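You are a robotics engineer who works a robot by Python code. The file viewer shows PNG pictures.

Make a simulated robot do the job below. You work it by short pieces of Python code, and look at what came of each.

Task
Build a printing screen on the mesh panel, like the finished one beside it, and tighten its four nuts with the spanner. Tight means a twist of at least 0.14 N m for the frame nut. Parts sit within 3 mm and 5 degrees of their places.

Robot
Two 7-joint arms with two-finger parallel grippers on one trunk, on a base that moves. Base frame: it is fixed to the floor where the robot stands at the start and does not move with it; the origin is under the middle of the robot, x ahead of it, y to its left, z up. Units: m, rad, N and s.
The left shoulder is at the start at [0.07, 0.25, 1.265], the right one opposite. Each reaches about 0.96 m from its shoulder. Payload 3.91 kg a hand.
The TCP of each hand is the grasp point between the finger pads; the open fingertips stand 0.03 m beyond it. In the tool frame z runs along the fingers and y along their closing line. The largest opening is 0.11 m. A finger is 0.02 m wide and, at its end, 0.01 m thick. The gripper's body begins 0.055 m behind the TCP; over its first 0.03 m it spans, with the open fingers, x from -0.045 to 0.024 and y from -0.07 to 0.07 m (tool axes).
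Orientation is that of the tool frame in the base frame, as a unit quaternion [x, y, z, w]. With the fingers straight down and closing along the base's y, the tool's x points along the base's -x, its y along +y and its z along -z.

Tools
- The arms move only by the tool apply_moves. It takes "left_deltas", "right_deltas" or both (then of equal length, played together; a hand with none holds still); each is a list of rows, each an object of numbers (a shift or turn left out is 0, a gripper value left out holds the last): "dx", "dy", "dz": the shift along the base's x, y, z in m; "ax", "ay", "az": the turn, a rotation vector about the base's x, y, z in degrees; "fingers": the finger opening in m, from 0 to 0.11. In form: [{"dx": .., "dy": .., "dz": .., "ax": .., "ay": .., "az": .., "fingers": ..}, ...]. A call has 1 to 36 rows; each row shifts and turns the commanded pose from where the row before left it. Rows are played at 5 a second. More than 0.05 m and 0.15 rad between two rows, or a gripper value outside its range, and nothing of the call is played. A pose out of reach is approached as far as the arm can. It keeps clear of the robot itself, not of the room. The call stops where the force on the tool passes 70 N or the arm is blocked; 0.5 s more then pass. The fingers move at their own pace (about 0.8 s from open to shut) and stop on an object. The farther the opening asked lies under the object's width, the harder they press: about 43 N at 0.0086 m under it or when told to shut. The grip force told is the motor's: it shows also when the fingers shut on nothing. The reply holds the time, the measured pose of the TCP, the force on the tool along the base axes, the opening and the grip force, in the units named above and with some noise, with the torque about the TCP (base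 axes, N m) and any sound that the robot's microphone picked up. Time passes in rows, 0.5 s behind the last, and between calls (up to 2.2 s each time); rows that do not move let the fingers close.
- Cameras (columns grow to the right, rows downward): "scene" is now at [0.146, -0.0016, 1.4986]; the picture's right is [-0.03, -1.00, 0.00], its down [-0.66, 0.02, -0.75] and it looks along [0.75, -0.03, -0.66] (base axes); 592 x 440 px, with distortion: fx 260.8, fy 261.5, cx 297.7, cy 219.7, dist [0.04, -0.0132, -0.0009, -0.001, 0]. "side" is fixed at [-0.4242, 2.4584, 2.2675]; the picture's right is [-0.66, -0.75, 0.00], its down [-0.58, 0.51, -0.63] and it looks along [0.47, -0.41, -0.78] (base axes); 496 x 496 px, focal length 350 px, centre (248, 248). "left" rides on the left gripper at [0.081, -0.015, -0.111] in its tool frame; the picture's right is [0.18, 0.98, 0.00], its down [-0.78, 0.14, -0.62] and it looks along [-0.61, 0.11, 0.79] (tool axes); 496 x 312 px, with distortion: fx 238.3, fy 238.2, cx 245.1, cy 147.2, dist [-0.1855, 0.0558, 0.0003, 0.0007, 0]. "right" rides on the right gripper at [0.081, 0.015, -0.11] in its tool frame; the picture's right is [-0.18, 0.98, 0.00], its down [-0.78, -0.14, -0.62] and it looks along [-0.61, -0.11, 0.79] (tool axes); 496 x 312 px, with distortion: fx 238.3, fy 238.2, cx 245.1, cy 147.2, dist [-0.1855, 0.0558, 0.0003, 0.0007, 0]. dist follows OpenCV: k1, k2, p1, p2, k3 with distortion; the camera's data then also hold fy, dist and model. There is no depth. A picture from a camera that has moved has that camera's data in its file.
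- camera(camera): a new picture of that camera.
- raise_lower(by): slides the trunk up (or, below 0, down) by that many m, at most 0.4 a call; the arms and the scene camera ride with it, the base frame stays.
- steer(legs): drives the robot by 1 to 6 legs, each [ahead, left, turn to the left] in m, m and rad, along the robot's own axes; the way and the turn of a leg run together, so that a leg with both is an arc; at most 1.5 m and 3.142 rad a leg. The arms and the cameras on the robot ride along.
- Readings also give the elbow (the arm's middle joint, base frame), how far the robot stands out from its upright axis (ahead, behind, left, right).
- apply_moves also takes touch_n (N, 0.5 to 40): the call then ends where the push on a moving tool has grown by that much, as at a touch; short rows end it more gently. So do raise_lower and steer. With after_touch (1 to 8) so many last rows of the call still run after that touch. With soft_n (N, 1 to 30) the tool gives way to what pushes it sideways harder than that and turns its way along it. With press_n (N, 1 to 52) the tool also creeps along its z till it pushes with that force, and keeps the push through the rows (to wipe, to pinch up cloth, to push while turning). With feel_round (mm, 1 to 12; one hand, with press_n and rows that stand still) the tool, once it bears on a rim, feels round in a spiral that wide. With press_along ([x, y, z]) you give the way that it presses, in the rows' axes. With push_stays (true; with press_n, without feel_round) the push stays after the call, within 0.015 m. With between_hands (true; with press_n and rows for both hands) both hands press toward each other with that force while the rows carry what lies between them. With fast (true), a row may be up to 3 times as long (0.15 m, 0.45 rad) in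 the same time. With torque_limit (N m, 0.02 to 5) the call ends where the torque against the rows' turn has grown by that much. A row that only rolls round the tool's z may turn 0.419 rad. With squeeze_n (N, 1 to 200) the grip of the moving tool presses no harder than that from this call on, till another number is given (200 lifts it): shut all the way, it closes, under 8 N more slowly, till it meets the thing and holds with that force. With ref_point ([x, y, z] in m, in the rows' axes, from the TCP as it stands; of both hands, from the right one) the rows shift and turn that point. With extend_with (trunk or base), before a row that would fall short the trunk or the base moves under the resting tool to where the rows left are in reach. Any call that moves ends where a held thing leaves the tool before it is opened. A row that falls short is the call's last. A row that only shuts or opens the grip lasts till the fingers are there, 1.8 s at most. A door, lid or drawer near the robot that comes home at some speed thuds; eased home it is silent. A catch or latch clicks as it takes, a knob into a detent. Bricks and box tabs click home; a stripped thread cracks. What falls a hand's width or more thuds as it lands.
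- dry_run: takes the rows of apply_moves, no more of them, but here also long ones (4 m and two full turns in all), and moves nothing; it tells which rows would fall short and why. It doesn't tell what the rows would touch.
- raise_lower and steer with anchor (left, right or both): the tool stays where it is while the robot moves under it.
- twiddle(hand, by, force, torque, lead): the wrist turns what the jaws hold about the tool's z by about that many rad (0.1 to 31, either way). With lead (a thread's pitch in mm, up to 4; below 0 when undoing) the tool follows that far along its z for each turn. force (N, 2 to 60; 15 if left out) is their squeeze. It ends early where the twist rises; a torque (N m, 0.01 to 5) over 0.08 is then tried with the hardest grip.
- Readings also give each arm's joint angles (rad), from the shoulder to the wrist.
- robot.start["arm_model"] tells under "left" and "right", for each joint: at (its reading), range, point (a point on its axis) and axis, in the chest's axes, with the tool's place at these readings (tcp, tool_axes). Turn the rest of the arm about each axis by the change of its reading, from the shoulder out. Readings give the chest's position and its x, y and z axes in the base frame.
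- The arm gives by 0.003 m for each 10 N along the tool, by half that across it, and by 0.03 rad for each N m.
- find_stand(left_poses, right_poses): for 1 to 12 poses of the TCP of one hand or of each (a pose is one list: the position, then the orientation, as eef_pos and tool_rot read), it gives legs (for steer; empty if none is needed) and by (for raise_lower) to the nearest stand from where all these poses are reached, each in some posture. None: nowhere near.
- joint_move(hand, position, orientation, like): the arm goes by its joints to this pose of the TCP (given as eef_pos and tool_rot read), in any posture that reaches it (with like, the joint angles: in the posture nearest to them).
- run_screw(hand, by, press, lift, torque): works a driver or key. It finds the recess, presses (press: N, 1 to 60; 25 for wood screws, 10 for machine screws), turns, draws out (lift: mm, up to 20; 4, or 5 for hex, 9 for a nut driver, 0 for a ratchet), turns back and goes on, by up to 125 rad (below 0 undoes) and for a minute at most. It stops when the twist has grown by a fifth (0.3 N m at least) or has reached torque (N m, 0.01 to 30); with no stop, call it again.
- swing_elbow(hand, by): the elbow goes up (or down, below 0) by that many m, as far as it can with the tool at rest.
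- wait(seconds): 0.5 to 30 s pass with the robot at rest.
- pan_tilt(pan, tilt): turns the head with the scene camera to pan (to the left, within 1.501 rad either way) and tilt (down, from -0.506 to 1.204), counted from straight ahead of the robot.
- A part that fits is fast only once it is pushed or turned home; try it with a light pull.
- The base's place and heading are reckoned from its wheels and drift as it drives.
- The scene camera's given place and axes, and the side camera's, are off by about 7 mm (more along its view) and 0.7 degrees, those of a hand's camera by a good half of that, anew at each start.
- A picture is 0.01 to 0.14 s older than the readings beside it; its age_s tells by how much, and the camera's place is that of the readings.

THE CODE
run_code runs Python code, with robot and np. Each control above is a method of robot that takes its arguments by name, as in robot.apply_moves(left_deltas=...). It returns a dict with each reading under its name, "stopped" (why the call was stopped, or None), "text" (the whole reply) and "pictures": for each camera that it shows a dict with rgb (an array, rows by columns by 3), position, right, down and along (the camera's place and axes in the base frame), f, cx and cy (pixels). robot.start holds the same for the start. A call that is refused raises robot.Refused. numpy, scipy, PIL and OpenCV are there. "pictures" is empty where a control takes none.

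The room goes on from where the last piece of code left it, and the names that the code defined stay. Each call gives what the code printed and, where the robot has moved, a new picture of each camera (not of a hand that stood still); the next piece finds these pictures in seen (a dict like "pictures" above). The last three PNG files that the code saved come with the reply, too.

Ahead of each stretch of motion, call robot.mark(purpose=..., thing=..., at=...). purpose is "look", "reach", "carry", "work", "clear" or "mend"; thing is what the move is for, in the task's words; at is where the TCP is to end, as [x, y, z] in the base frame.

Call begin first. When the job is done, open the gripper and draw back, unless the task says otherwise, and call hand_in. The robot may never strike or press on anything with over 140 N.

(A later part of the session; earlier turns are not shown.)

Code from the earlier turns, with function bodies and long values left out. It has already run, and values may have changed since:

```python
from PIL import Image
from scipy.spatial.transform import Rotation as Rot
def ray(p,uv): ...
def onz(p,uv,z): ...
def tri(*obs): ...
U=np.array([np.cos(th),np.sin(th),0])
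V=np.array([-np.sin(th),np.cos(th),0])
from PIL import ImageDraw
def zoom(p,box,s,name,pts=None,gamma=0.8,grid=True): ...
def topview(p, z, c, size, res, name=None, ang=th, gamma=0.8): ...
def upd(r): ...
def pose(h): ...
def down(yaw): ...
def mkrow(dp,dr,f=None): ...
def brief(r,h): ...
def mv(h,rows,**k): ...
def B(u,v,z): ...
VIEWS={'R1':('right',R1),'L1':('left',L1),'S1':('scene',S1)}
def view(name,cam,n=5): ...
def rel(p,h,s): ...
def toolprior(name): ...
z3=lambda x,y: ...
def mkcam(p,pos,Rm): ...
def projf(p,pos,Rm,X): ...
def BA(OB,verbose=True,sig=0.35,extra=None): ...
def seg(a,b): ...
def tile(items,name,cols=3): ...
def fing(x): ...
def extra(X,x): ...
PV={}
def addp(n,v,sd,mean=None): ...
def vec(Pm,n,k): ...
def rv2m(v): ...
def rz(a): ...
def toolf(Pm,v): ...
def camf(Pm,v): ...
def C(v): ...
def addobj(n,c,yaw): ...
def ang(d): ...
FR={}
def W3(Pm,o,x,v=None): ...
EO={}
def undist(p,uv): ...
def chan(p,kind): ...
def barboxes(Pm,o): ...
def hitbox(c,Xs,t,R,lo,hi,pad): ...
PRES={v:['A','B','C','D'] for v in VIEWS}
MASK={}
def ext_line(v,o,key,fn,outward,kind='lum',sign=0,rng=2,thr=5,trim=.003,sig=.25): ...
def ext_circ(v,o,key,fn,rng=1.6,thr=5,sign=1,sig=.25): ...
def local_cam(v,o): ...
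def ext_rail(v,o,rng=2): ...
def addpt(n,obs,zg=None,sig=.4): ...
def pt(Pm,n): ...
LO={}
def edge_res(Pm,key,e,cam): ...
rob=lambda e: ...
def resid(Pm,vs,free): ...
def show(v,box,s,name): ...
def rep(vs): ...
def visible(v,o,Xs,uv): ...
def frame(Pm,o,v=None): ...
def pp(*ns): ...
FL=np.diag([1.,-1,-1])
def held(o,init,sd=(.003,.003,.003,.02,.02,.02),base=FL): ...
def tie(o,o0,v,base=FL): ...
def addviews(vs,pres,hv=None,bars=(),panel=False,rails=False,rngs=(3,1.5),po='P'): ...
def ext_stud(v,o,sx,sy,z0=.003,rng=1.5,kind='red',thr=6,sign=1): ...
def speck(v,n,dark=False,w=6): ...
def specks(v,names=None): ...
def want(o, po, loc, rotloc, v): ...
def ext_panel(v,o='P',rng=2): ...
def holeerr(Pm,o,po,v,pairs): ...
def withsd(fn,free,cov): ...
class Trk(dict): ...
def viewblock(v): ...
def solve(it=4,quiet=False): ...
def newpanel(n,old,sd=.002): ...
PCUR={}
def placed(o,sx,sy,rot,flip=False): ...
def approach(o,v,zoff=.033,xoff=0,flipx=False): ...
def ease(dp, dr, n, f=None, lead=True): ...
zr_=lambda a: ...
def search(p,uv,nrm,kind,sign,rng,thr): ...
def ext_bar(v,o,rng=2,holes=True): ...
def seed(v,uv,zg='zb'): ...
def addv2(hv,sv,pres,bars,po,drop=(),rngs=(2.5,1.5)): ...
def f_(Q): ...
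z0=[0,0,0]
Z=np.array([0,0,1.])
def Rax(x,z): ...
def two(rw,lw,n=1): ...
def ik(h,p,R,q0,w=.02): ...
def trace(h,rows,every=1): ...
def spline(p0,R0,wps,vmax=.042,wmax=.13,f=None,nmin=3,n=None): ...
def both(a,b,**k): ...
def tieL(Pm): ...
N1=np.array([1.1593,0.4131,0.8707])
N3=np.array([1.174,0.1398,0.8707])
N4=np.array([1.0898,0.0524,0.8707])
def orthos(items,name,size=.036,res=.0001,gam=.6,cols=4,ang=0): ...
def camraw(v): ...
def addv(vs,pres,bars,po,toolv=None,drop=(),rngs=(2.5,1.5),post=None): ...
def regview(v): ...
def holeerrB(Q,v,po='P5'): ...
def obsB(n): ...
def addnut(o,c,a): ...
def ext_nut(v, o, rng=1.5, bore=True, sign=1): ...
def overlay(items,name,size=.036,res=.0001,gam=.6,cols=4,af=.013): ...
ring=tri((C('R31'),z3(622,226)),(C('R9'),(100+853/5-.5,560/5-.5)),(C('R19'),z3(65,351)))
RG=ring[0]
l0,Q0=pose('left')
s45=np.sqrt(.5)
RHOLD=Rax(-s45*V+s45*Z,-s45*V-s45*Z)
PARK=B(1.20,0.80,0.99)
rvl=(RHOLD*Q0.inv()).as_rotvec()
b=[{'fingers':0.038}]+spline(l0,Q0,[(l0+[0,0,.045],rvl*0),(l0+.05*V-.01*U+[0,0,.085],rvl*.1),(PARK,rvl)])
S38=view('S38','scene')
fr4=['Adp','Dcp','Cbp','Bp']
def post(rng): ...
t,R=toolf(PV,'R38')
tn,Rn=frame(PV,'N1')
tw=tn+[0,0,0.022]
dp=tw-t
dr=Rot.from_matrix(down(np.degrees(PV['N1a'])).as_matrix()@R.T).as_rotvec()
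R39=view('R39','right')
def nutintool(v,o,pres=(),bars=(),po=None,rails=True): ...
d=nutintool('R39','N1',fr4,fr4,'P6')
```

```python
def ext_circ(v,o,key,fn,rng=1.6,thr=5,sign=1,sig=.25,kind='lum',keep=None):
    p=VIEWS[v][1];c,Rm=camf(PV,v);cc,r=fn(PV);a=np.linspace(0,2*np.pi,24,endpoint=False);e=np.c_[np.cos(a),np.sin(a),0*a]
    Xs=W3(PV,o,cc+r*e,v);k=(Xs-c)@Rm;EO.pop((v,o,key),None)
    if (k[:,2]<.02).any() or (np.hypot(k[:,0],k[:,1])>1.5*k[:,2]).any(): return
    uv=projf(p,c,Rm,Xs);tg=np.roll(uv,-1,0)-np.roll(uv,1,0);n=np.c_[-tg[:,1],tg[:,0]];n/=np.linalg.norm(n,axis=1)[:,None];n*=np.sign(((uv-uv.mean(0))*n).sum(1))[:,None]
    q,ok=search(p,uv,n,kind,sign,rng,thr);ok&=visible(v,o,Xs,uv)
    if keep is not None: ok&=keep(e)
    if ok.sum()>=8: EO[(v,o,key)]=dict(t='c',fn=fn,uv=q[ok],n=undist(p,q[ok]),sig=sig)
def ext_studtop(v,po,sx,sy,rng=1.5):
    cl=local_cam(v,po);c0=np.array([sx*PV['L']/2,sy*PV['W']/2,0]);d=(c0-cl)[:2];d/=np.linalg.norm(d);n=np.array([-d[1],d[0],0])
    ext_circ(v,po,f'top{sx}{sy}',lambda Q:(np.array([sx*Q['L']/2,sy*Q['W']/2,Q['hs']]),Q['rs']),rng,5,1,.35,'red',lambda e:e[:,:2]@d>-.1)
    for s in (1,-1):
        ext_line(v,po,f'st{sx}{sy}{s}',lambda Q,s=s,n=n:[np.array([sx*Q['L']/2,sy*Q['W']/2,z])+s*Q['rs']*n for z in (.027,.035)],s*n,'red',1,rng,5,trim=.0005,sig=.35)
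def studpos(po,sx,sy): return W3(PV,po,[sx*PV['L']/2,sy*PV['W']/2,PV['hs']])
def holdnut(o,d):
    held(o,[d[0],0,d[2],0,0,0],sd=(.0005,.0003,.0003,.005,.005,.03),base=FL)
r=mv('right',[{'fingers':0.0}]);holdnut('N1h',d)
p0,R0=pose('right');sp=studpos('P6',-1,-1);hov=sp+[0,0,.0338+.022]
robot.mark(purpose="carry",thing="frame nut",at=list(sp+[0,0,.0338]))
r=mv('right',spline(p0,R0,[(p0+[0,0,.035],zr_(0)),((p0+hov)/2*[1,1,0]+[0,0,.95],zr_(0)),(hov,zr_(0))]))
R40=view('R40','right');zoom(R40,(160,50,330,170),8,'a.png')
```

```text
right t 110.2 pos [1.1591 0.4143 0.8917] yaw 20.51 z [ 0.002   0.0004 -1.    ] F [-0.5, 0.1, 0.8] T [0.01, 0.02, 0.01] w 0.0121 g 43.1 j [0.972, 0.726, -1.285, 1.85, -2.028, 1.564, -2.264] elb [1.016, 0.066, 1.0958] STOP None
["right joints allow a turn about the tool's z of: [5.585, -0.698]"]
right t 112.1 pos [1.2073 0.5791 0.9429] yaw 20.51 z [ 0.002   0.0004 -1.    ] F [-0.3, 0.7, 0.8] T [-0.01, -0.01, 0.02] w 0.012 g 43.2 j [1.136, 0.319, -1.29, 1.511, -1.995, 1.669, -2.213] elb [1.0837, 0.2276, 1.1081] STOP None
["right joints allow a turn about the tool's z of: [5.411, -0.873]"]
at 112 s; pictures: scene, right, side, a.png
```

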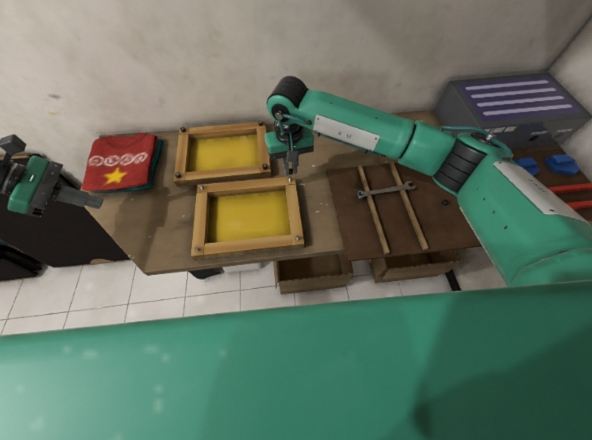

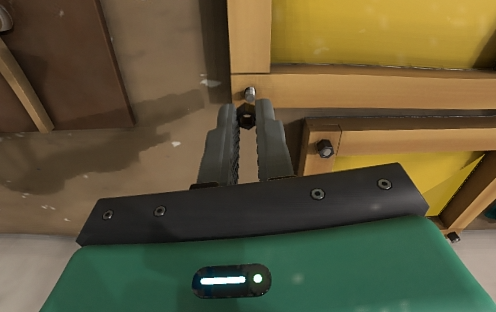

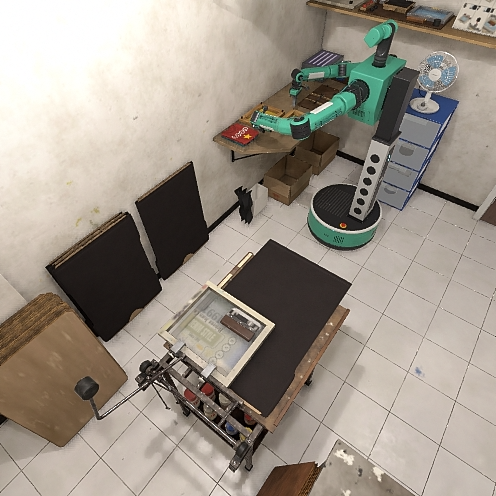

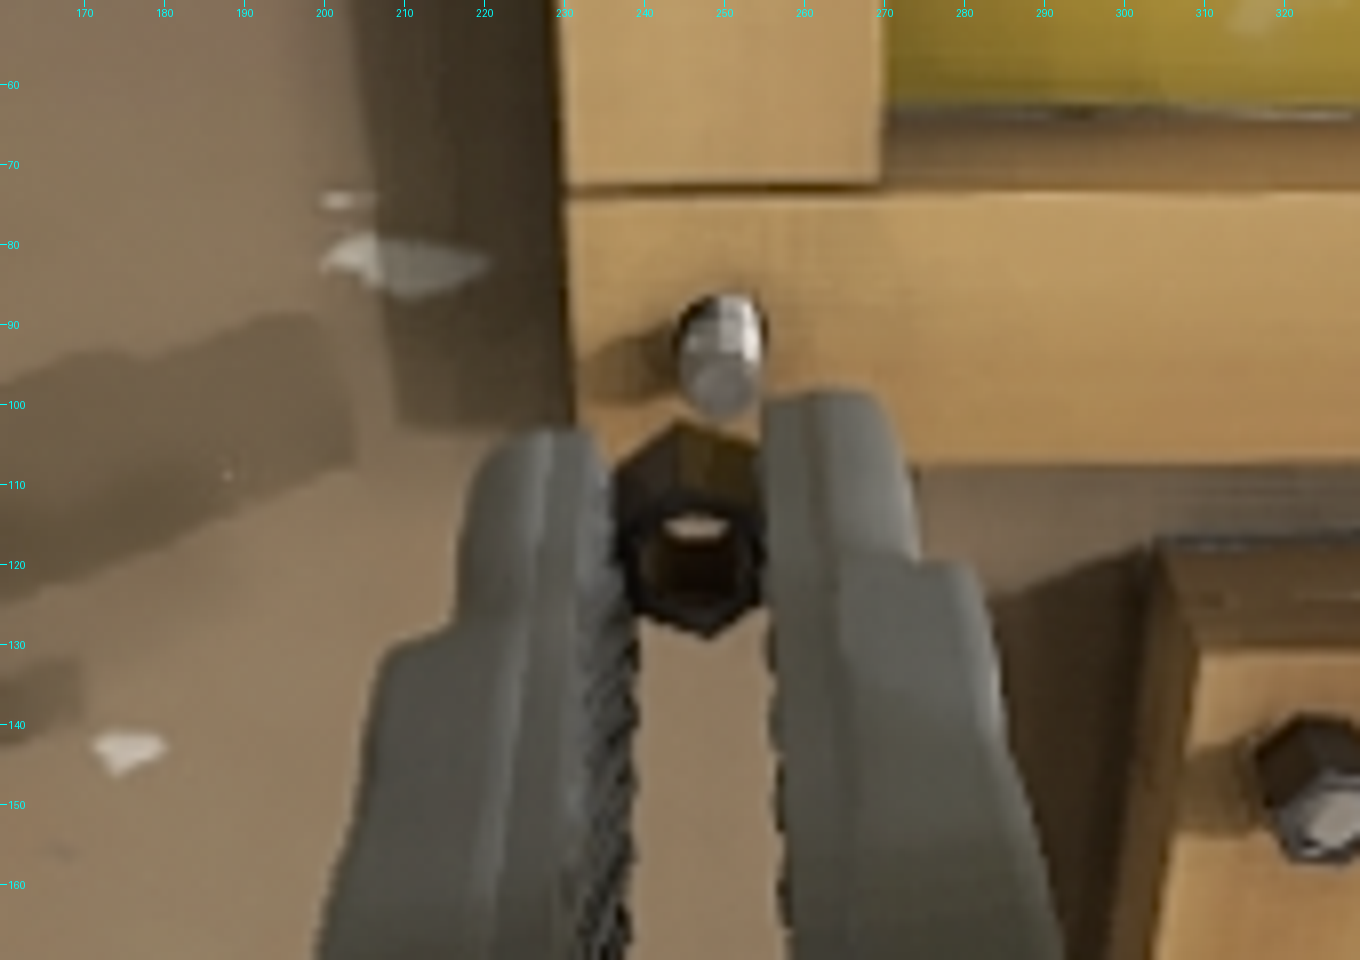

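```python
def ext_heldnut(v,o,rng=1.5):
    for k in (0,2,3,5):
        a=np.radians(60*k+30);n=np.array([np.cos(a),np.sin(a),0]);t=np.array([-n[1],n[0],0]);zz=1 if n[0]>0 else 0
        ext_line(v,o,f'f{k}',lambda Q,n=n,t=t,zz=zz:[n*Q['af']/2+s*t*.00375-[0,0,zz*Q['nh']] for s in (-1,1)],n,'lum',1,rng,5,trim=.0012,sig=.4)
NUTMASK=[(233,100),(258,98),(260,132),(236,132)]
def fitover(v,o,po,sx,sy,top=True,bars=None):
    bars=bars or fr4
    PCUR[v]=po;PRES[v]=list(bars)
    if f'v{v}_0' not in PV: regview(v)
    for rng in (3,1.5):
        MASK[v]=[NUTMASK] if o else []
        for b in bars: ext_bar(v,b,rng)
        specks(v);MASK[v]=[]
        if top: ext_studtop(v,po,sx,sy,rng)
        if o: ext_heldnut(v,o,1.5)
        free,cov=solve(quiet=True)
    rep([v])
    if o:
        y,s=withsd(lambda Q:W3(Q,o,[0,0,-Q['nh']],v)-W3(Q,po,[sx*Q['L']/2,sy*Q['W']/2,Q['hs']]),free,cov)
        print('nut bottom - stud top',y*1e3,s*1e3,'in hand',vec(PV,'h'+o,3)*1e3);return y
def upright(v):
    t,R=toolf(PV,v);z=R[:,2];return np.cross(z,[0,0,-1.])
y=fitover('R40','N1h','P6',-1,-1);pp('hs','rs','P6x','P6y','P6a');show('R40',(200,50,300,150),10,'a.png')
dp=-y+[0,0,.003]
r=mv('right',ease(dp,upright('R40'),4))
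R41=view('R41','right');y=fitover('R41','N1h','P6',-1,-1,top=False);show('R41',(160,50,330,170),8,'b.png')
```

```text
R40 [-0.46 -0.55  0.4 ] [-0.03 -0.01  0.02] Cbp.side1:15:0.06/0.18 Cbp.side-1:16:-0.03/0.12 Bp.top1:64:-0.19/0.20 Bp.end1:7:0.02/0.10 Bp.side-1:70:0.00/0.18 P6.top-1-1:9:0.00/0.13 P6.st-1-1-1:4:0.41/0.21 N1h.f0:4:-0.01/0.07 N1h.f2:4:-0.10/0.15 N1h.f5:3:-0.21/0.00
nut bottom - stud top [ 0.6936 -2.5313 21.6489] [0.3451 0.2157 0.6216] in hand [ 0.288  -0.0197 21.8097]
{'hs': (35.0, 0.36), 'rs': (3.88, 0.04), 'P6x': (1088.17, 0.29), 'P6y': (683.7, 0.28), 'P6a': (101.59, 0.097)}
right t 113.1 pos [1.2071 0.5805 0.926 ] yaw 20.51 z [ 0.002   0.0004 -1.    ] F [-0.1, -0.1, -0.1] T [-0.02, 0.01, 0.0] w 0.012 g 43.3 j [1.117, 0.312, -1.307, 1.492, -2.012, 1.641, -2.218] elb [1.081, 0.2309, 1.0998] STOP None
["right joints allow a turn about the tool's z of: [5.585, -0.698]"]
R41 [-0.34  0.21 -0.39] [0.01 0.   0.07] Cbp.side1:16:-0.01/0.17 Cbp.side-1:16:-0.01/0.10 Bp.top1:60:0.00/0.24 Bp.end1:4:-0.04/0.08 Bp.side-1:62:0.00/0.14 N1h.f0:4:-0.35/0.09 N1h.f2:4:-0.07/0.14 N1h.f5:3:0.03/0.18
nut bottom - stud top [-0.3081 -0.4336  4.4826] [0.3552 0.2005 0.6046] in hand [ 0.2055  0.1265 21.8303]
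at 113 s; pictures: scene, right, side, a.png, b.png
```

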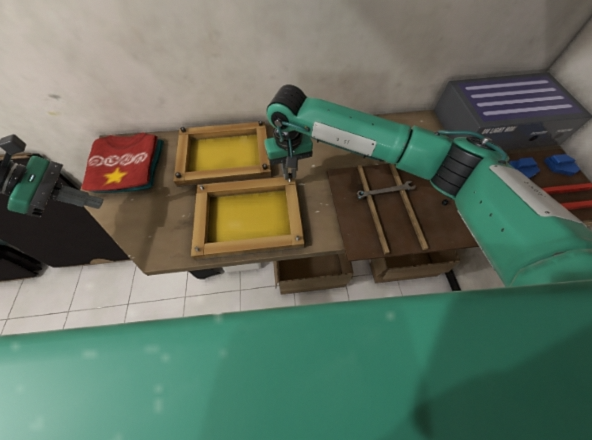

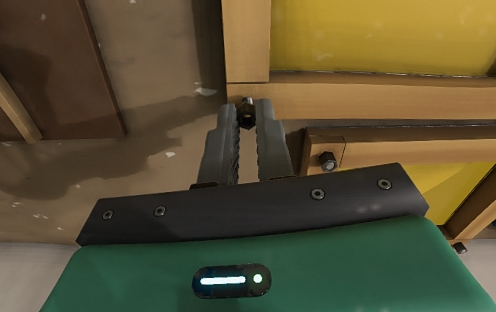

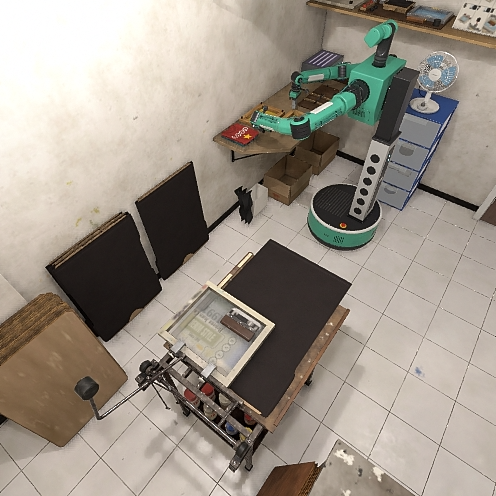

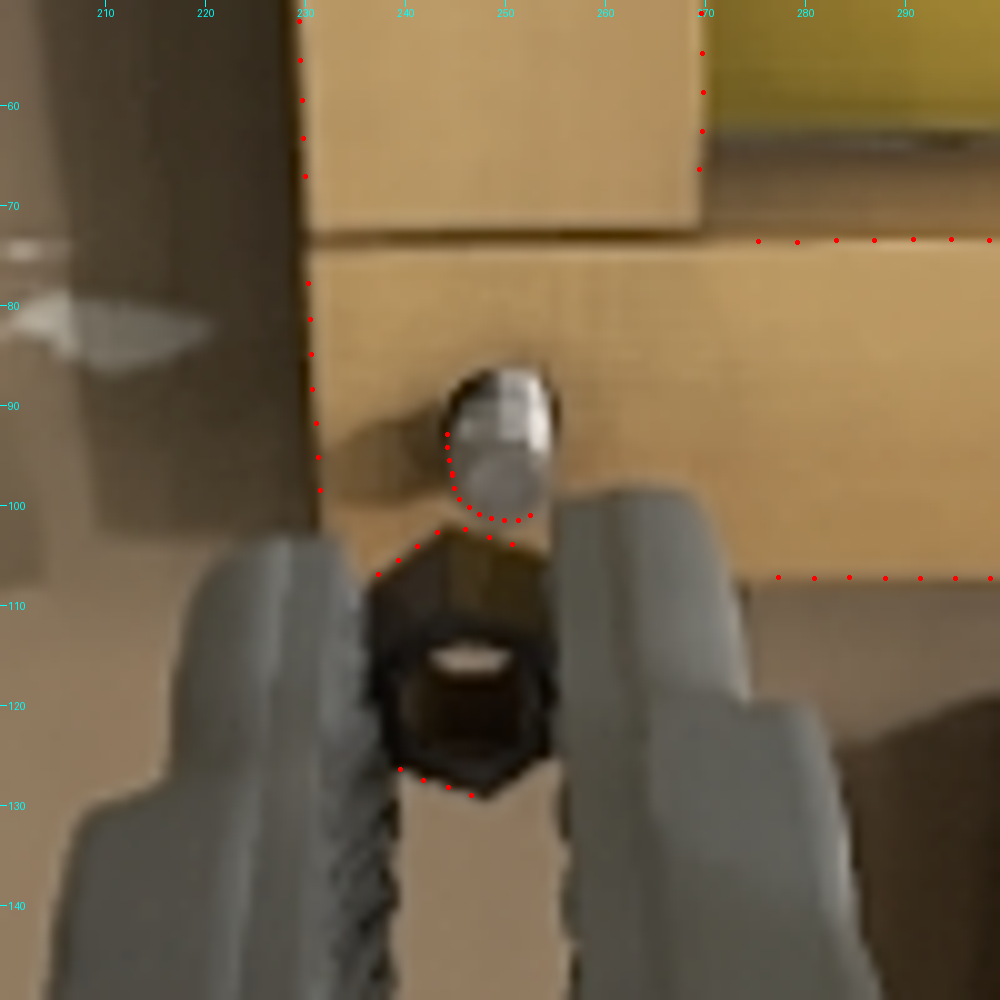

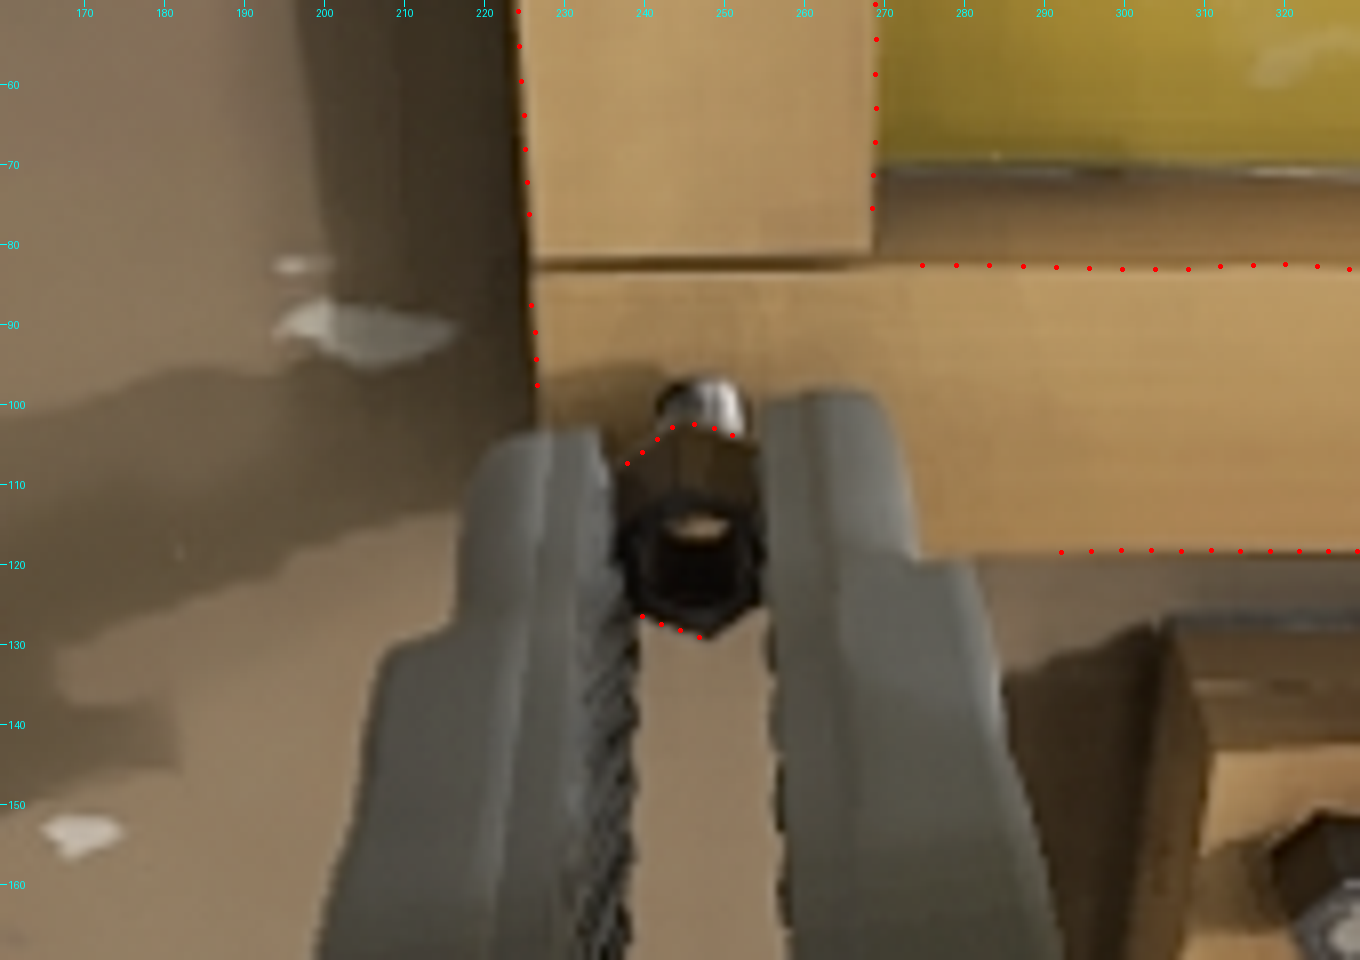

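```python
rows=[mkrow([.0002,.0003,-.002],z0),mkrow([0,0,-.0012],z0)]+[mkrow(z0,z0)]*6
r=mv('right',rows,press_n=3,push_stays=True)
R42=view('R42','right');y=fitover('R42','N1h','P6',-1,-1,top=False);zoom(R42,(200,70,300,150),10,'b.png')
```

```text
right t 115.0 pos [1.2062 0.5801 0.9154] yaw 20.51 z [ 0.002   0.0004 -1.    ] F [-0.6, -0.5, 3.5] T [-0.06, 0.03, 0.02] w 0.012 g 43.4 j [1.107, 0.311, -1.316, 1.48, -2.023, 1.621, -2.225] elb [1.0785, 0.228, 1.0985] STOP None
["right joints allow a turn about the tool's z of: [5.585, -0.698]"]
R42 [ 0.01 -0.14 -0.07] [-0.03  0.   -0.01] Cbp.side1:16:0.00/0.16 Cbp.side-1:17:0.01/0.14 Bp.top1:57:0.11/0.20 Bp.side-1:59:-0.01/0.17 N1h.f0:3:-0.70/0.14 N1h.f2:4:-0.05/0.12 N1h.f5:3:-0.60/0.00
nut bottom - stud top [-0.1048 -0.1452 -6.1774] [0.3526 0.1934 0.5947] in hand [ 0.1282  0.15   21.8602]
at 115 s; pictures: scene, right, side, b.png
```

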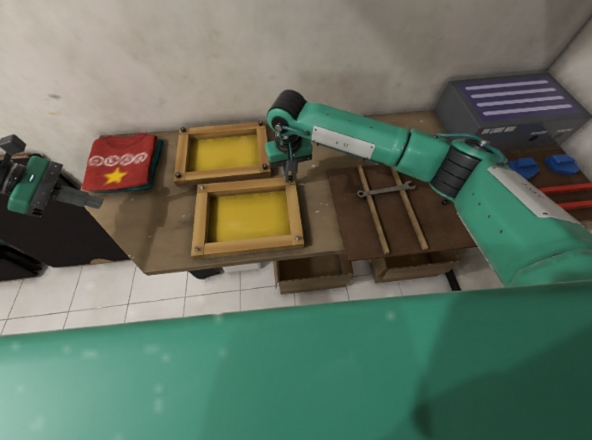

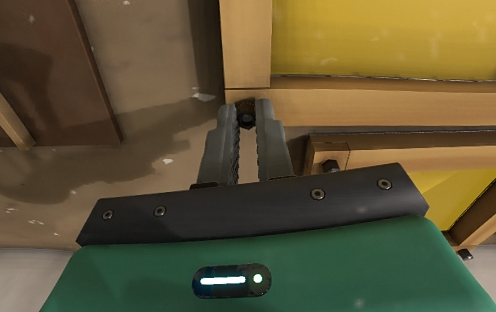

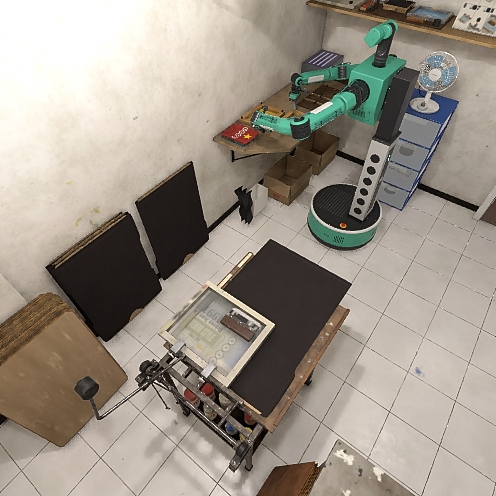

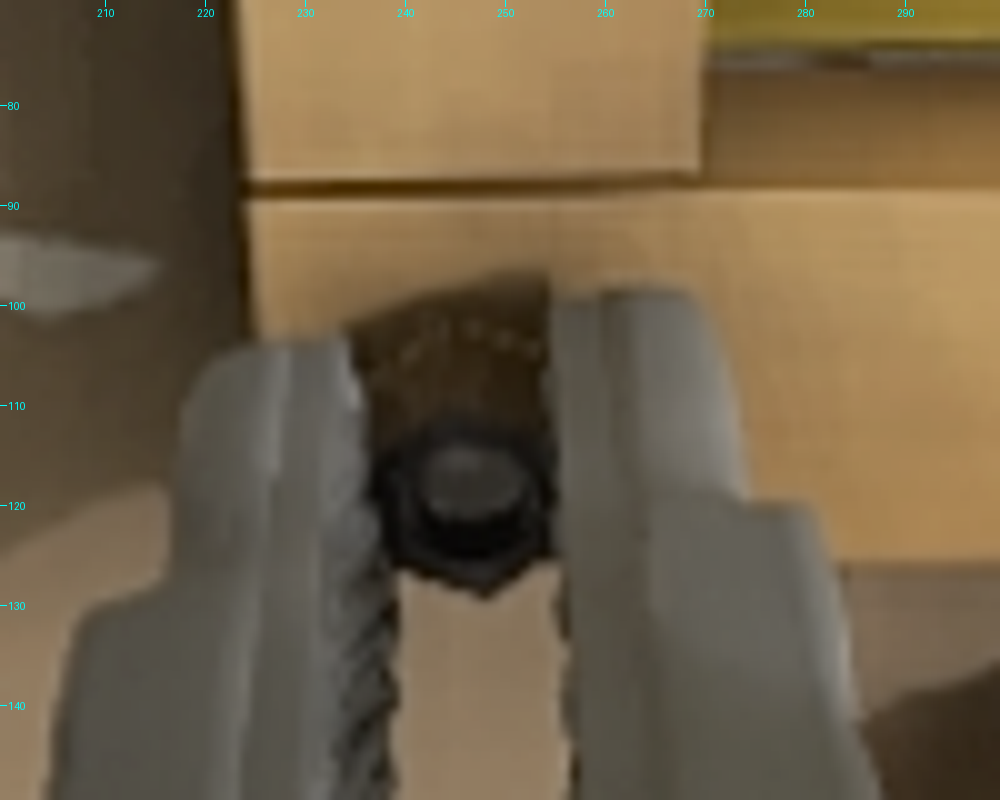

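```python
robot.mark(purpose="work",thing="frame nut",at=[1.2062,0.5801,0.910])
rows=[{'az':-12.}]+[{'az':-23.5}]*11+[{'az':-9.}]
r=mv('right',rows,press_n=3,push_stays=True,torque_limit=0.1)
R43=view('R43','right');y=fitover('R43',None,'P6',-1,-1,top=False);print(toolf(PV,'R43')[0]-toolf(PV,'R42')[0]);zoom(R43,(200,70,300,150),10,'b.png')
```

```text
right t 118.3 pos [1.2064 0.5795 0.9131] yaw -258.88 z [ 0. -0. -1.] F [0.7, 0.5, 0.8] T [0.04, -0.01, 0.04] w 0.012 g 42.9 j [0.682, 0.019, -0.625, 1.478, -2.709, 2.009, 2.248] elb [0.9741, 0.3225, 0.9643] STOP None
["right joints allow a turn about the tool's z of: [0.698, -5.585]"]
R43 [0.22 0.83 0.76] [-0.04 -0.07 -0.08] Adp.side1:42:-0.00/0.25 Adp.top-1:36:-0.20/0.07 Adp.end-1:4:-0.03/0.76 Cbp.side1:38:0.13/0.23 Cbp.top-1:51:0.12/0.22 Bp.side-1:3:-0.30/0.05
[-0.0001 -0.0002 -0.0007]
at 118 s; pictures: scene, right, side, b.png
```

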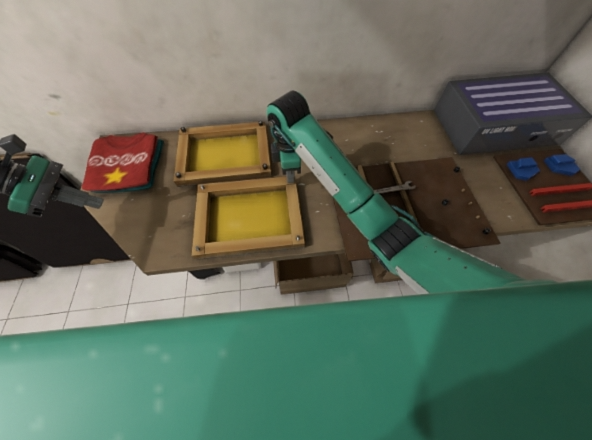

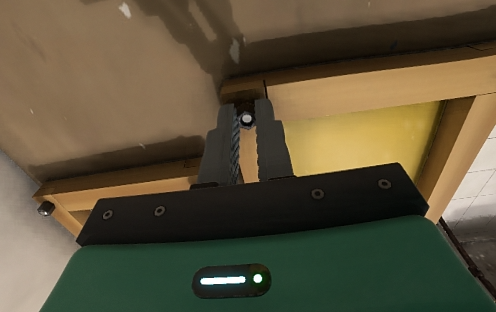

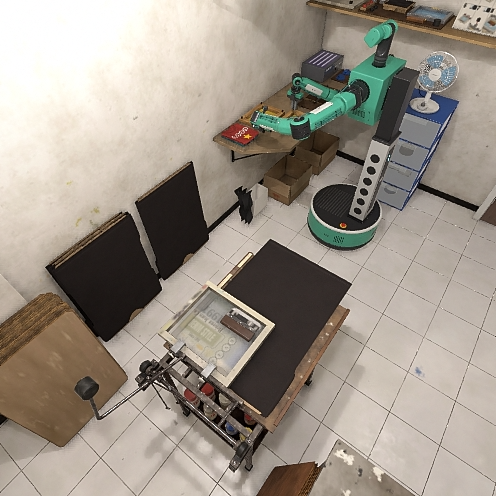

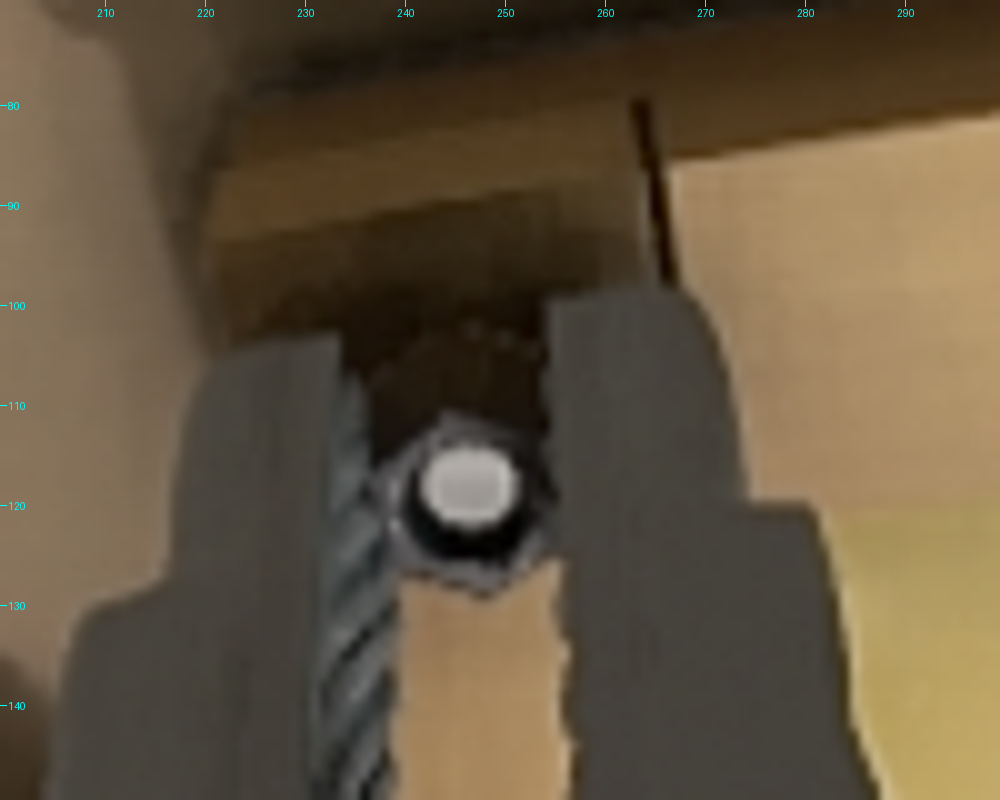

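```python
r=upd(robot.twiddle(hand='right',by=26,force=15,torque=0.05,lead=1.25));brief(r,'right')
R44=view('R44','right');S44=view('S44','scene');y=fitover('R44',None,'P6',-1,-1,top=False);print(toolf(PV,'R44')[0]-toolf(PV,'R42')[0]);zoom(R44,(200,70,300,150),10,'b.png')
```

```text
right t 180.0 pos [1.2081 0.5773 0.9105] yaw 80.18 z [ 0.0035  0.0082 -1.    ] F [-0.3, 0.7, -0.1] T [0.0, 0.03, 0.01] w 0.0215 g 0.1 j [0.958, 0.269, -1.105, 1.484, -2.196, 1.742, 2.929] elb [1.0497, 0.2377, 1.0455] STOP None
['fingers rolled: 19.199', 'strokes: 7']
R44 [-1.27  0.76 -0.15] [-0.13 -0.08  0.02] Adp.top-1:21:0.00/0.15 Dcp.side1:12:0.01/0.06 Dcp.top-1:15:-0.11/0.07 Cbp.side1:44:0.08/0.25 Cbp.top-1:34:0.27/0.20 Bp.side-1:14:-0.06/0.12
[-0.0007 -0.0015 -0.0037]
at 180 s; pictures: scene, right, side, b.png
```

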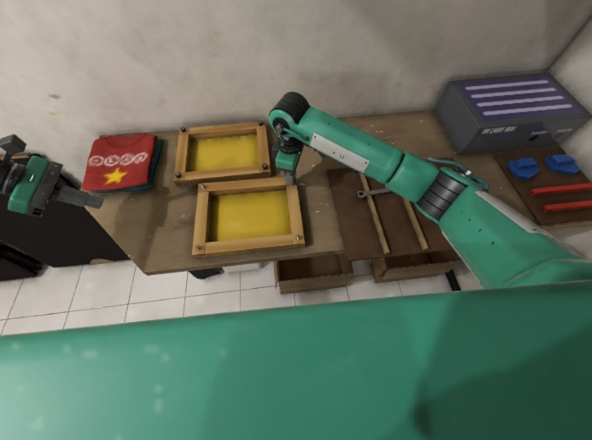

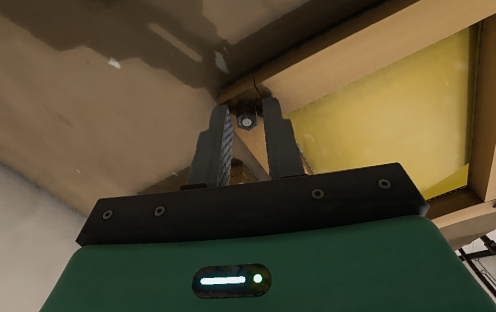

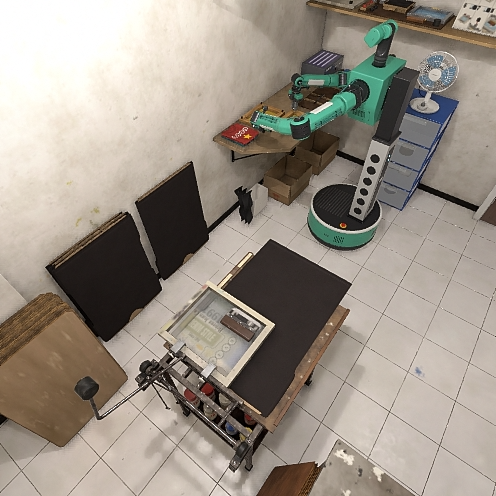

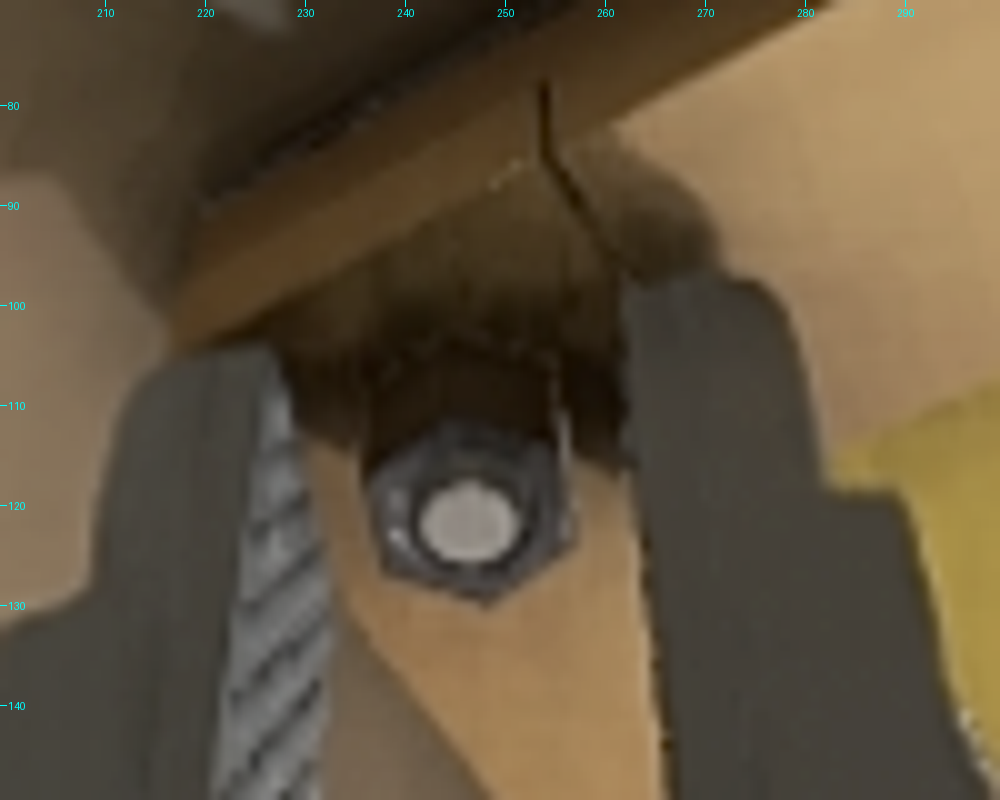

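```python
print(r['text']);print([k for k in r])
c=C('R44');t,R=toolf(PV,'R44')
for uv,n in (((246.2,121.6),'stud top'),):
    o,d=ray(c,uv);print(n,onz(c,uv,PV['zp']+PV['hs']),studpos('P6',-1,-1))
L38=view('L38','left')
tile([(R44,(226,98,266,138),12),(R42,(226,98,266,138),12),(VIEWS['L36'][1],(130,0,170,40),12),(R40,(306,130,346,170),12),(R41,(306,140,346,180),12),(R39,(436,212,476,252),12)],'a.png');zoom(S44,(170,160,330,270),8,'b.png')
```

```text
time: 180.0
left_eef_pos: [1.0236, 1.0175, 0.9854]
left_tool_rot: [0.713, -0.59, 0.293, 0.241]
left_contact_force: [0.2, 0.6, -0.2]
left_mean force: [0.18, -0.18, 0.2]
left_torque: [0.01, 0.03, -0.01]
left_width: 0.0
left_grip_force: 33.5
left_joint angles: [1.168, 1.403, -1.471, 1.667, 2.293, -1.161, 1.562]
left_elbow: [0.6419, 1.1624, 1.2317]
right_eef_pos: [1.2081, 0.5773, 0.9105]
right_tool_rot: [-0.644, 0.765, 0.002, 0.004]
right_contact_force: [-0.3, 0.7, -0.1]
right_mean force: [0.0, -0.17, -0.41]
right_torque: [0.0, 0.03, 0.01]
right_width: 0.0215
right_grip_force: 0.1
right_joint angles: [0.958, 0.269, -1.105, 1.484, -2.196, 1.742, 2.929]
right_elbow: [1.0497, 0.2377, 1.0455]
trunk travel left (down, up): [-0.699, 0.241]
robot x, y, heading: [0.6065, 0.5044, 0.177]
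stands out: [0.667, 0.29, 0.708, 0.419]
chest position: [0.6094, 0.5072, 1.2645]
chest axes: [[0.9848, 0.1738, -0.0036], [-0.1738, 0.9848, -0.0017], [0.0032, 0.0023, 1.0]]
head pan, tilt: [-0.099, 1.03]
fingers rolled: 19.199
strokes: 7
['stopped', 'text', 'time', 'left_eef_pos', 'left_tool_rot', 'left_contact_force', 'left_mean force', 'left_torque', 'left_width', 'left_grip_force', 'left_joint angles', 'left_elbow', 'right_eef_pos', 'right_tool_rot', 'right_contact_force', 'right_mean force', 'right_torque', 'right_width', 'right_grip_force', 'right_joint angles', 'right_elbow', 'trunk travel left (down, up)', 'robot x, y, heading', 'stands out', 'chest position', 'chest axes', 'head pan, tilt', 'fingers rolled', 'strokes', 'pictures']
stud top [1.2067 0.5802 0.888 ] [1.2063 0.5802 0.888 ]
at 180 s; pictures: t.png, a.png, b.png
```

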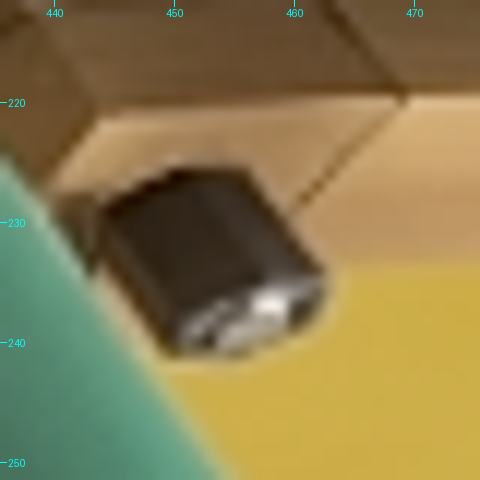

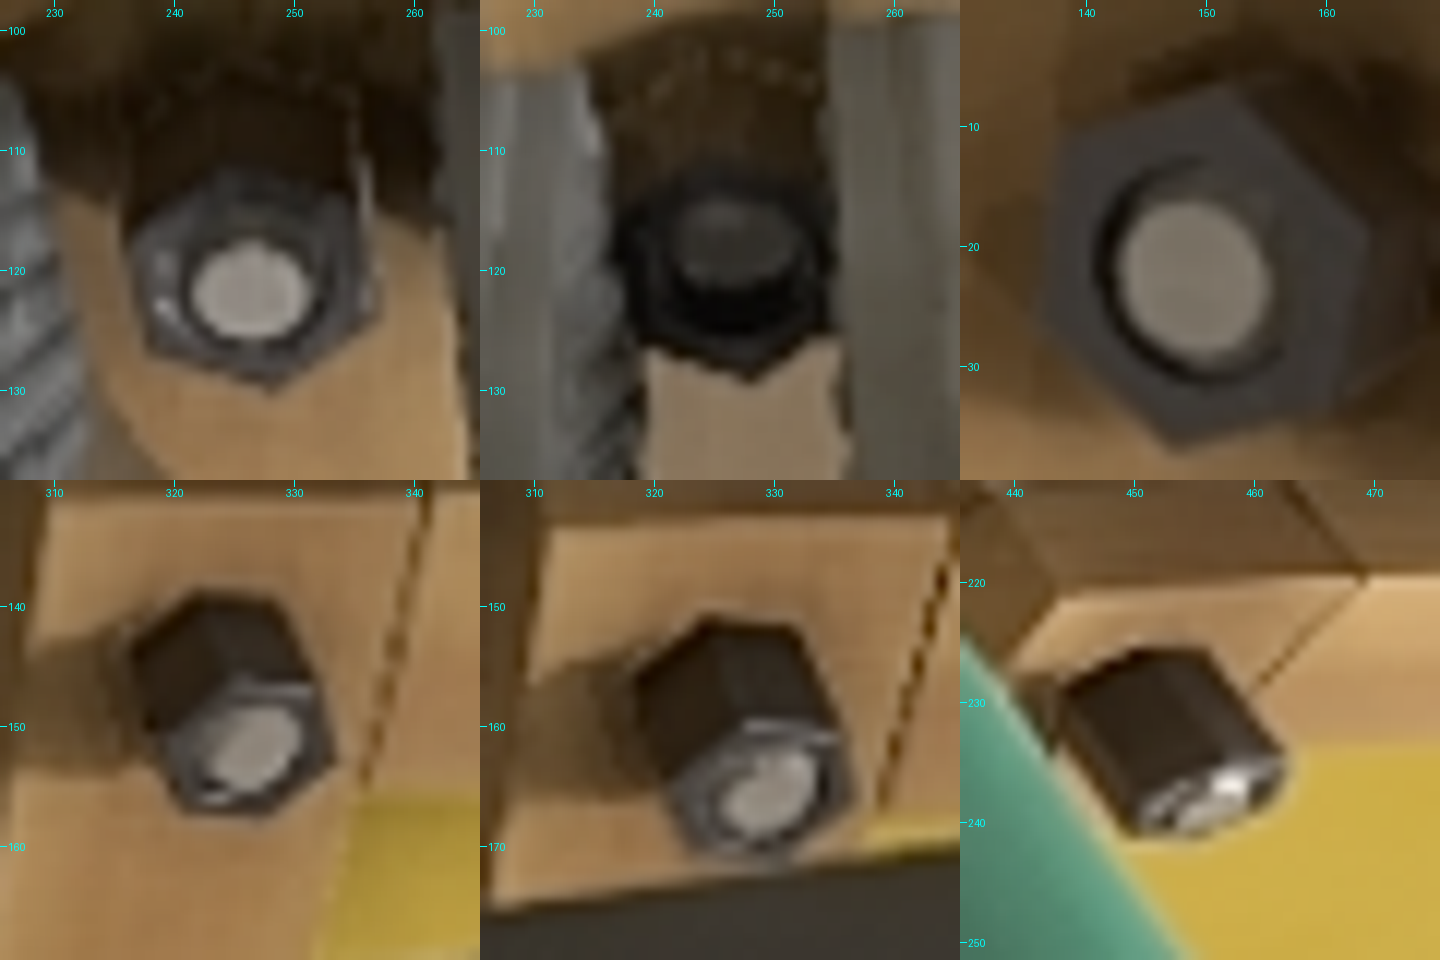

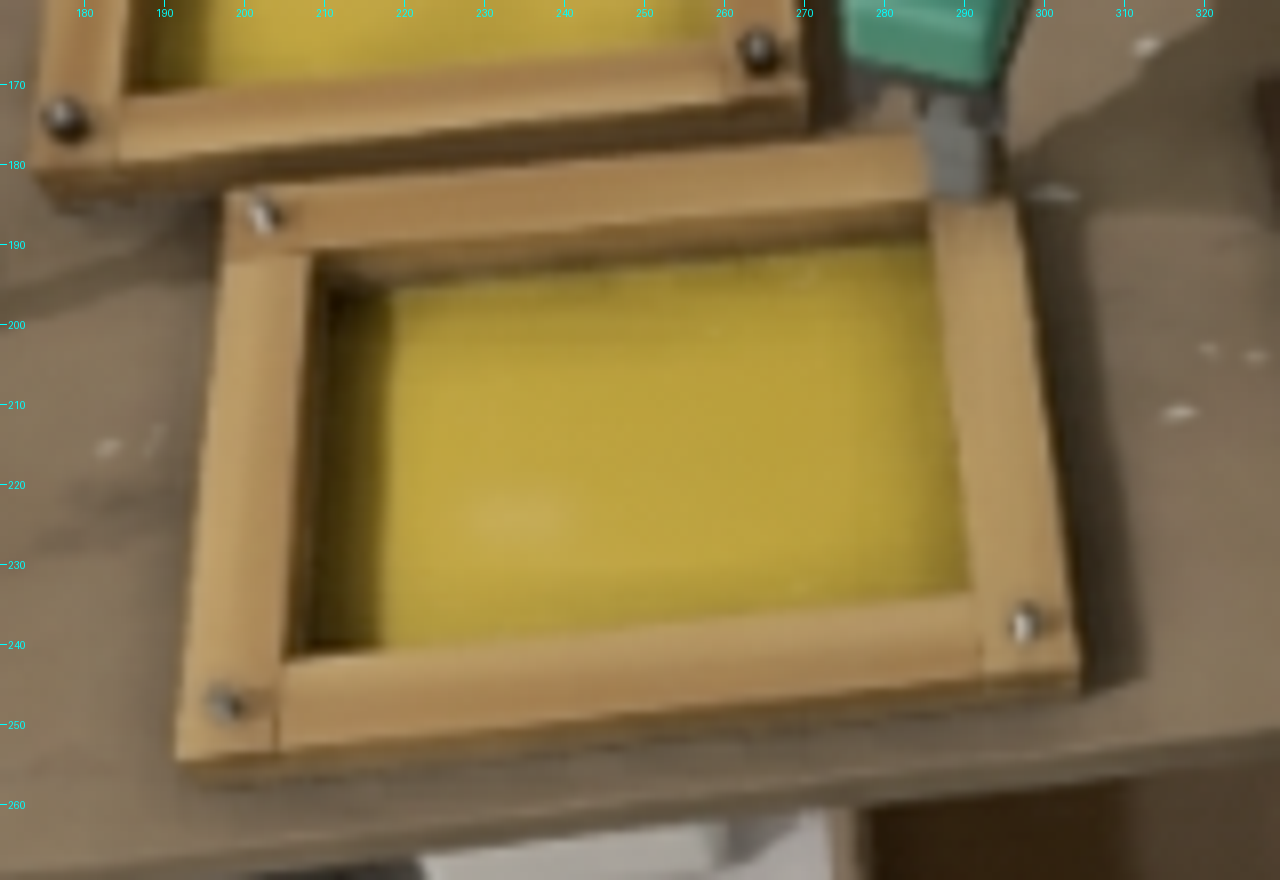

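```python
r=upd(robot.twiddle(hand='right',by=6,force=12,torque=0.05,lead=1.25));brief(r,'right')
R45=view('R45','right');zoom(R45,(200,70,300,150),10,'b.png')
```

```text
right t 198.7 pos [1.2064 0.5777 0.9117] yaw -127.28 z [ 0.0054  0.0027 -1.    ] F [0.0, 0.4, -1.4] T [0.0, 0.02, 0.0] w 0.0217 g 0.0 j [1.197, 0.335, -1.457, 1.485, -1.927, 1.522, 0.393] elb [1.0894, 0.2232, 1.1257] STOP the twist at the wrist rose to the torque asked for
['fingers rolled: 0.314', 'strokes: 2', 'stopped: the twist at the wrist rose to the torque asked for']
at 199 s; pictures: scene, right, side, b.png
```

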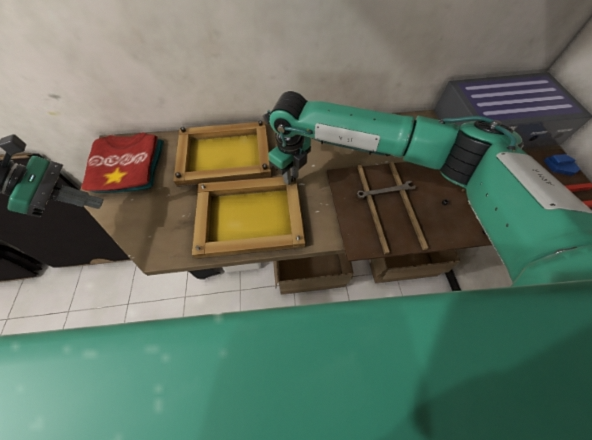

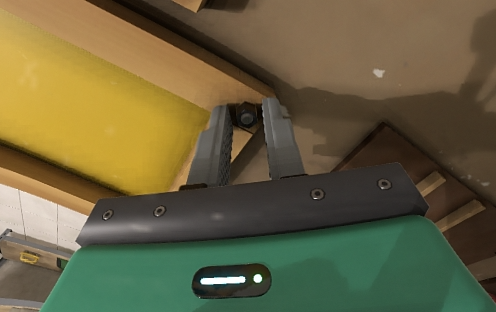

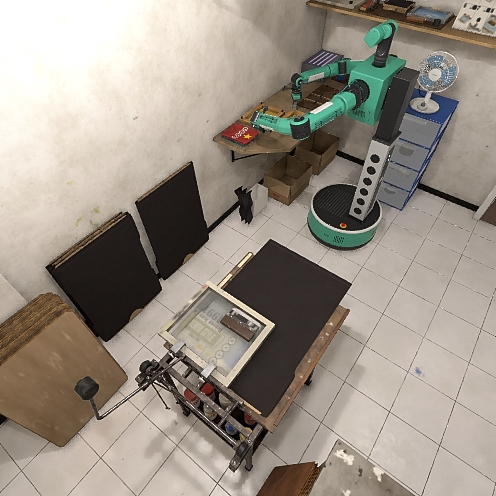

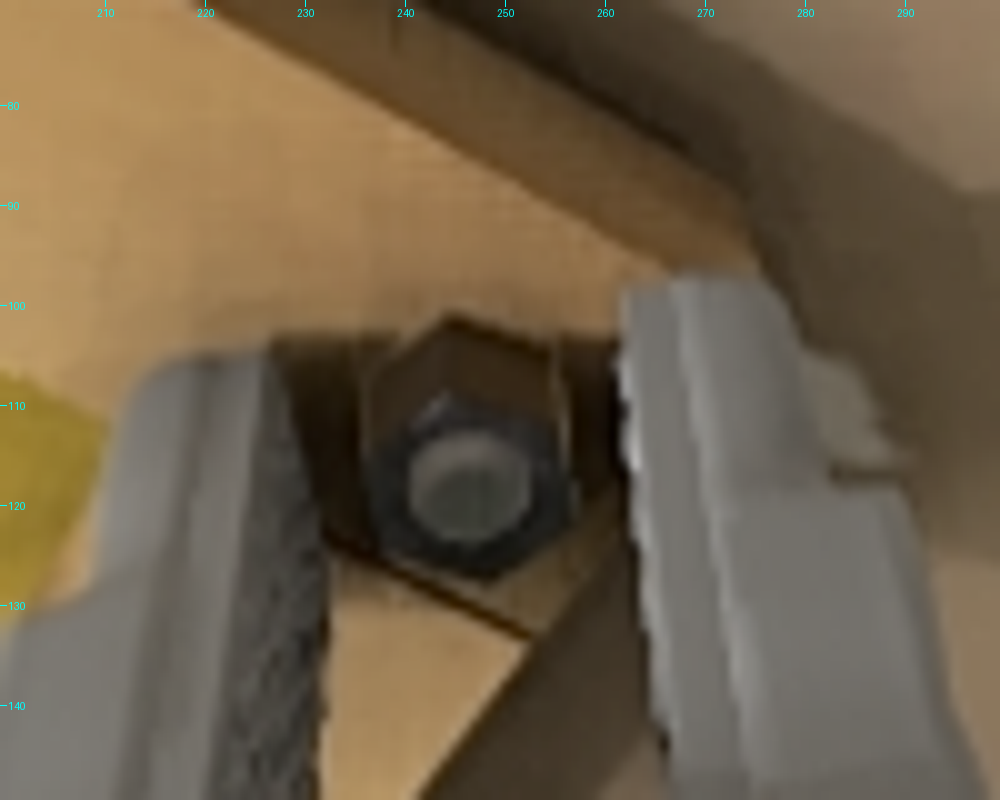

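```python
import inspect
s=view('S45','scene'); zoom(s,(0,0,592,440),2,'/tmp/a.png',grid=False)
zoom(VIEWS['R45'][1],(0,0,496,312),2,'/tmp/b.png',grid=False)
print([n for n in VIEWS]);print(pose('right'))
```

```text
['R1', 'L1', 'S1', 'R2', 'S2', 'R3', 'S3', 'R4', 'S4', 'R5', 'S5', 'R6', 'S6', 'R7', 'S7', 'R8', 'S8', 'R9', 'S9', 'R10', 'S10', 'R11', 'S11', 'R12', 'R13', 'S13', 'R14', 'S14', 'R15', 'S15', 'R16', 'S16', 'R17', 'S17', 'R18', 'S18', 'R19', 'S19', 'R20', 'R21', 'R22', 'S22', 'R23', 'S23', 'R24', 'S24', 'R25', 'S25', 'R26', 'R27', 'R28', 'L28', 'S28', 'L29', 'R29', 'S29', 'L30', 'R30', 'R31', 'L31', 'S31', 'R32', 'L32', 'S32', 'R33', 'L33', 'S33', 'R34', 'L34', 'S34', 'R35', 'L35', 'S35', 'R36', 'L36', 'S36', 'R37', 'S37', 'R38', 'S38', 'R39', 'R40', 'R41', 'R42', 'R43', 'R44', 'S44', 'L38', 'R45', 'S45']
(array([1.2064, 0.5777, 0.9117]), Rotation.from_matrix(array([[ 0.6057,  0.7957,  0.0054],
                            [ 0.7957, -0.6057,  0.0027],
                            [ 0.0054,  0.0027, -1.    ]])))
at 199 s; pictures: a.png, b.png
```

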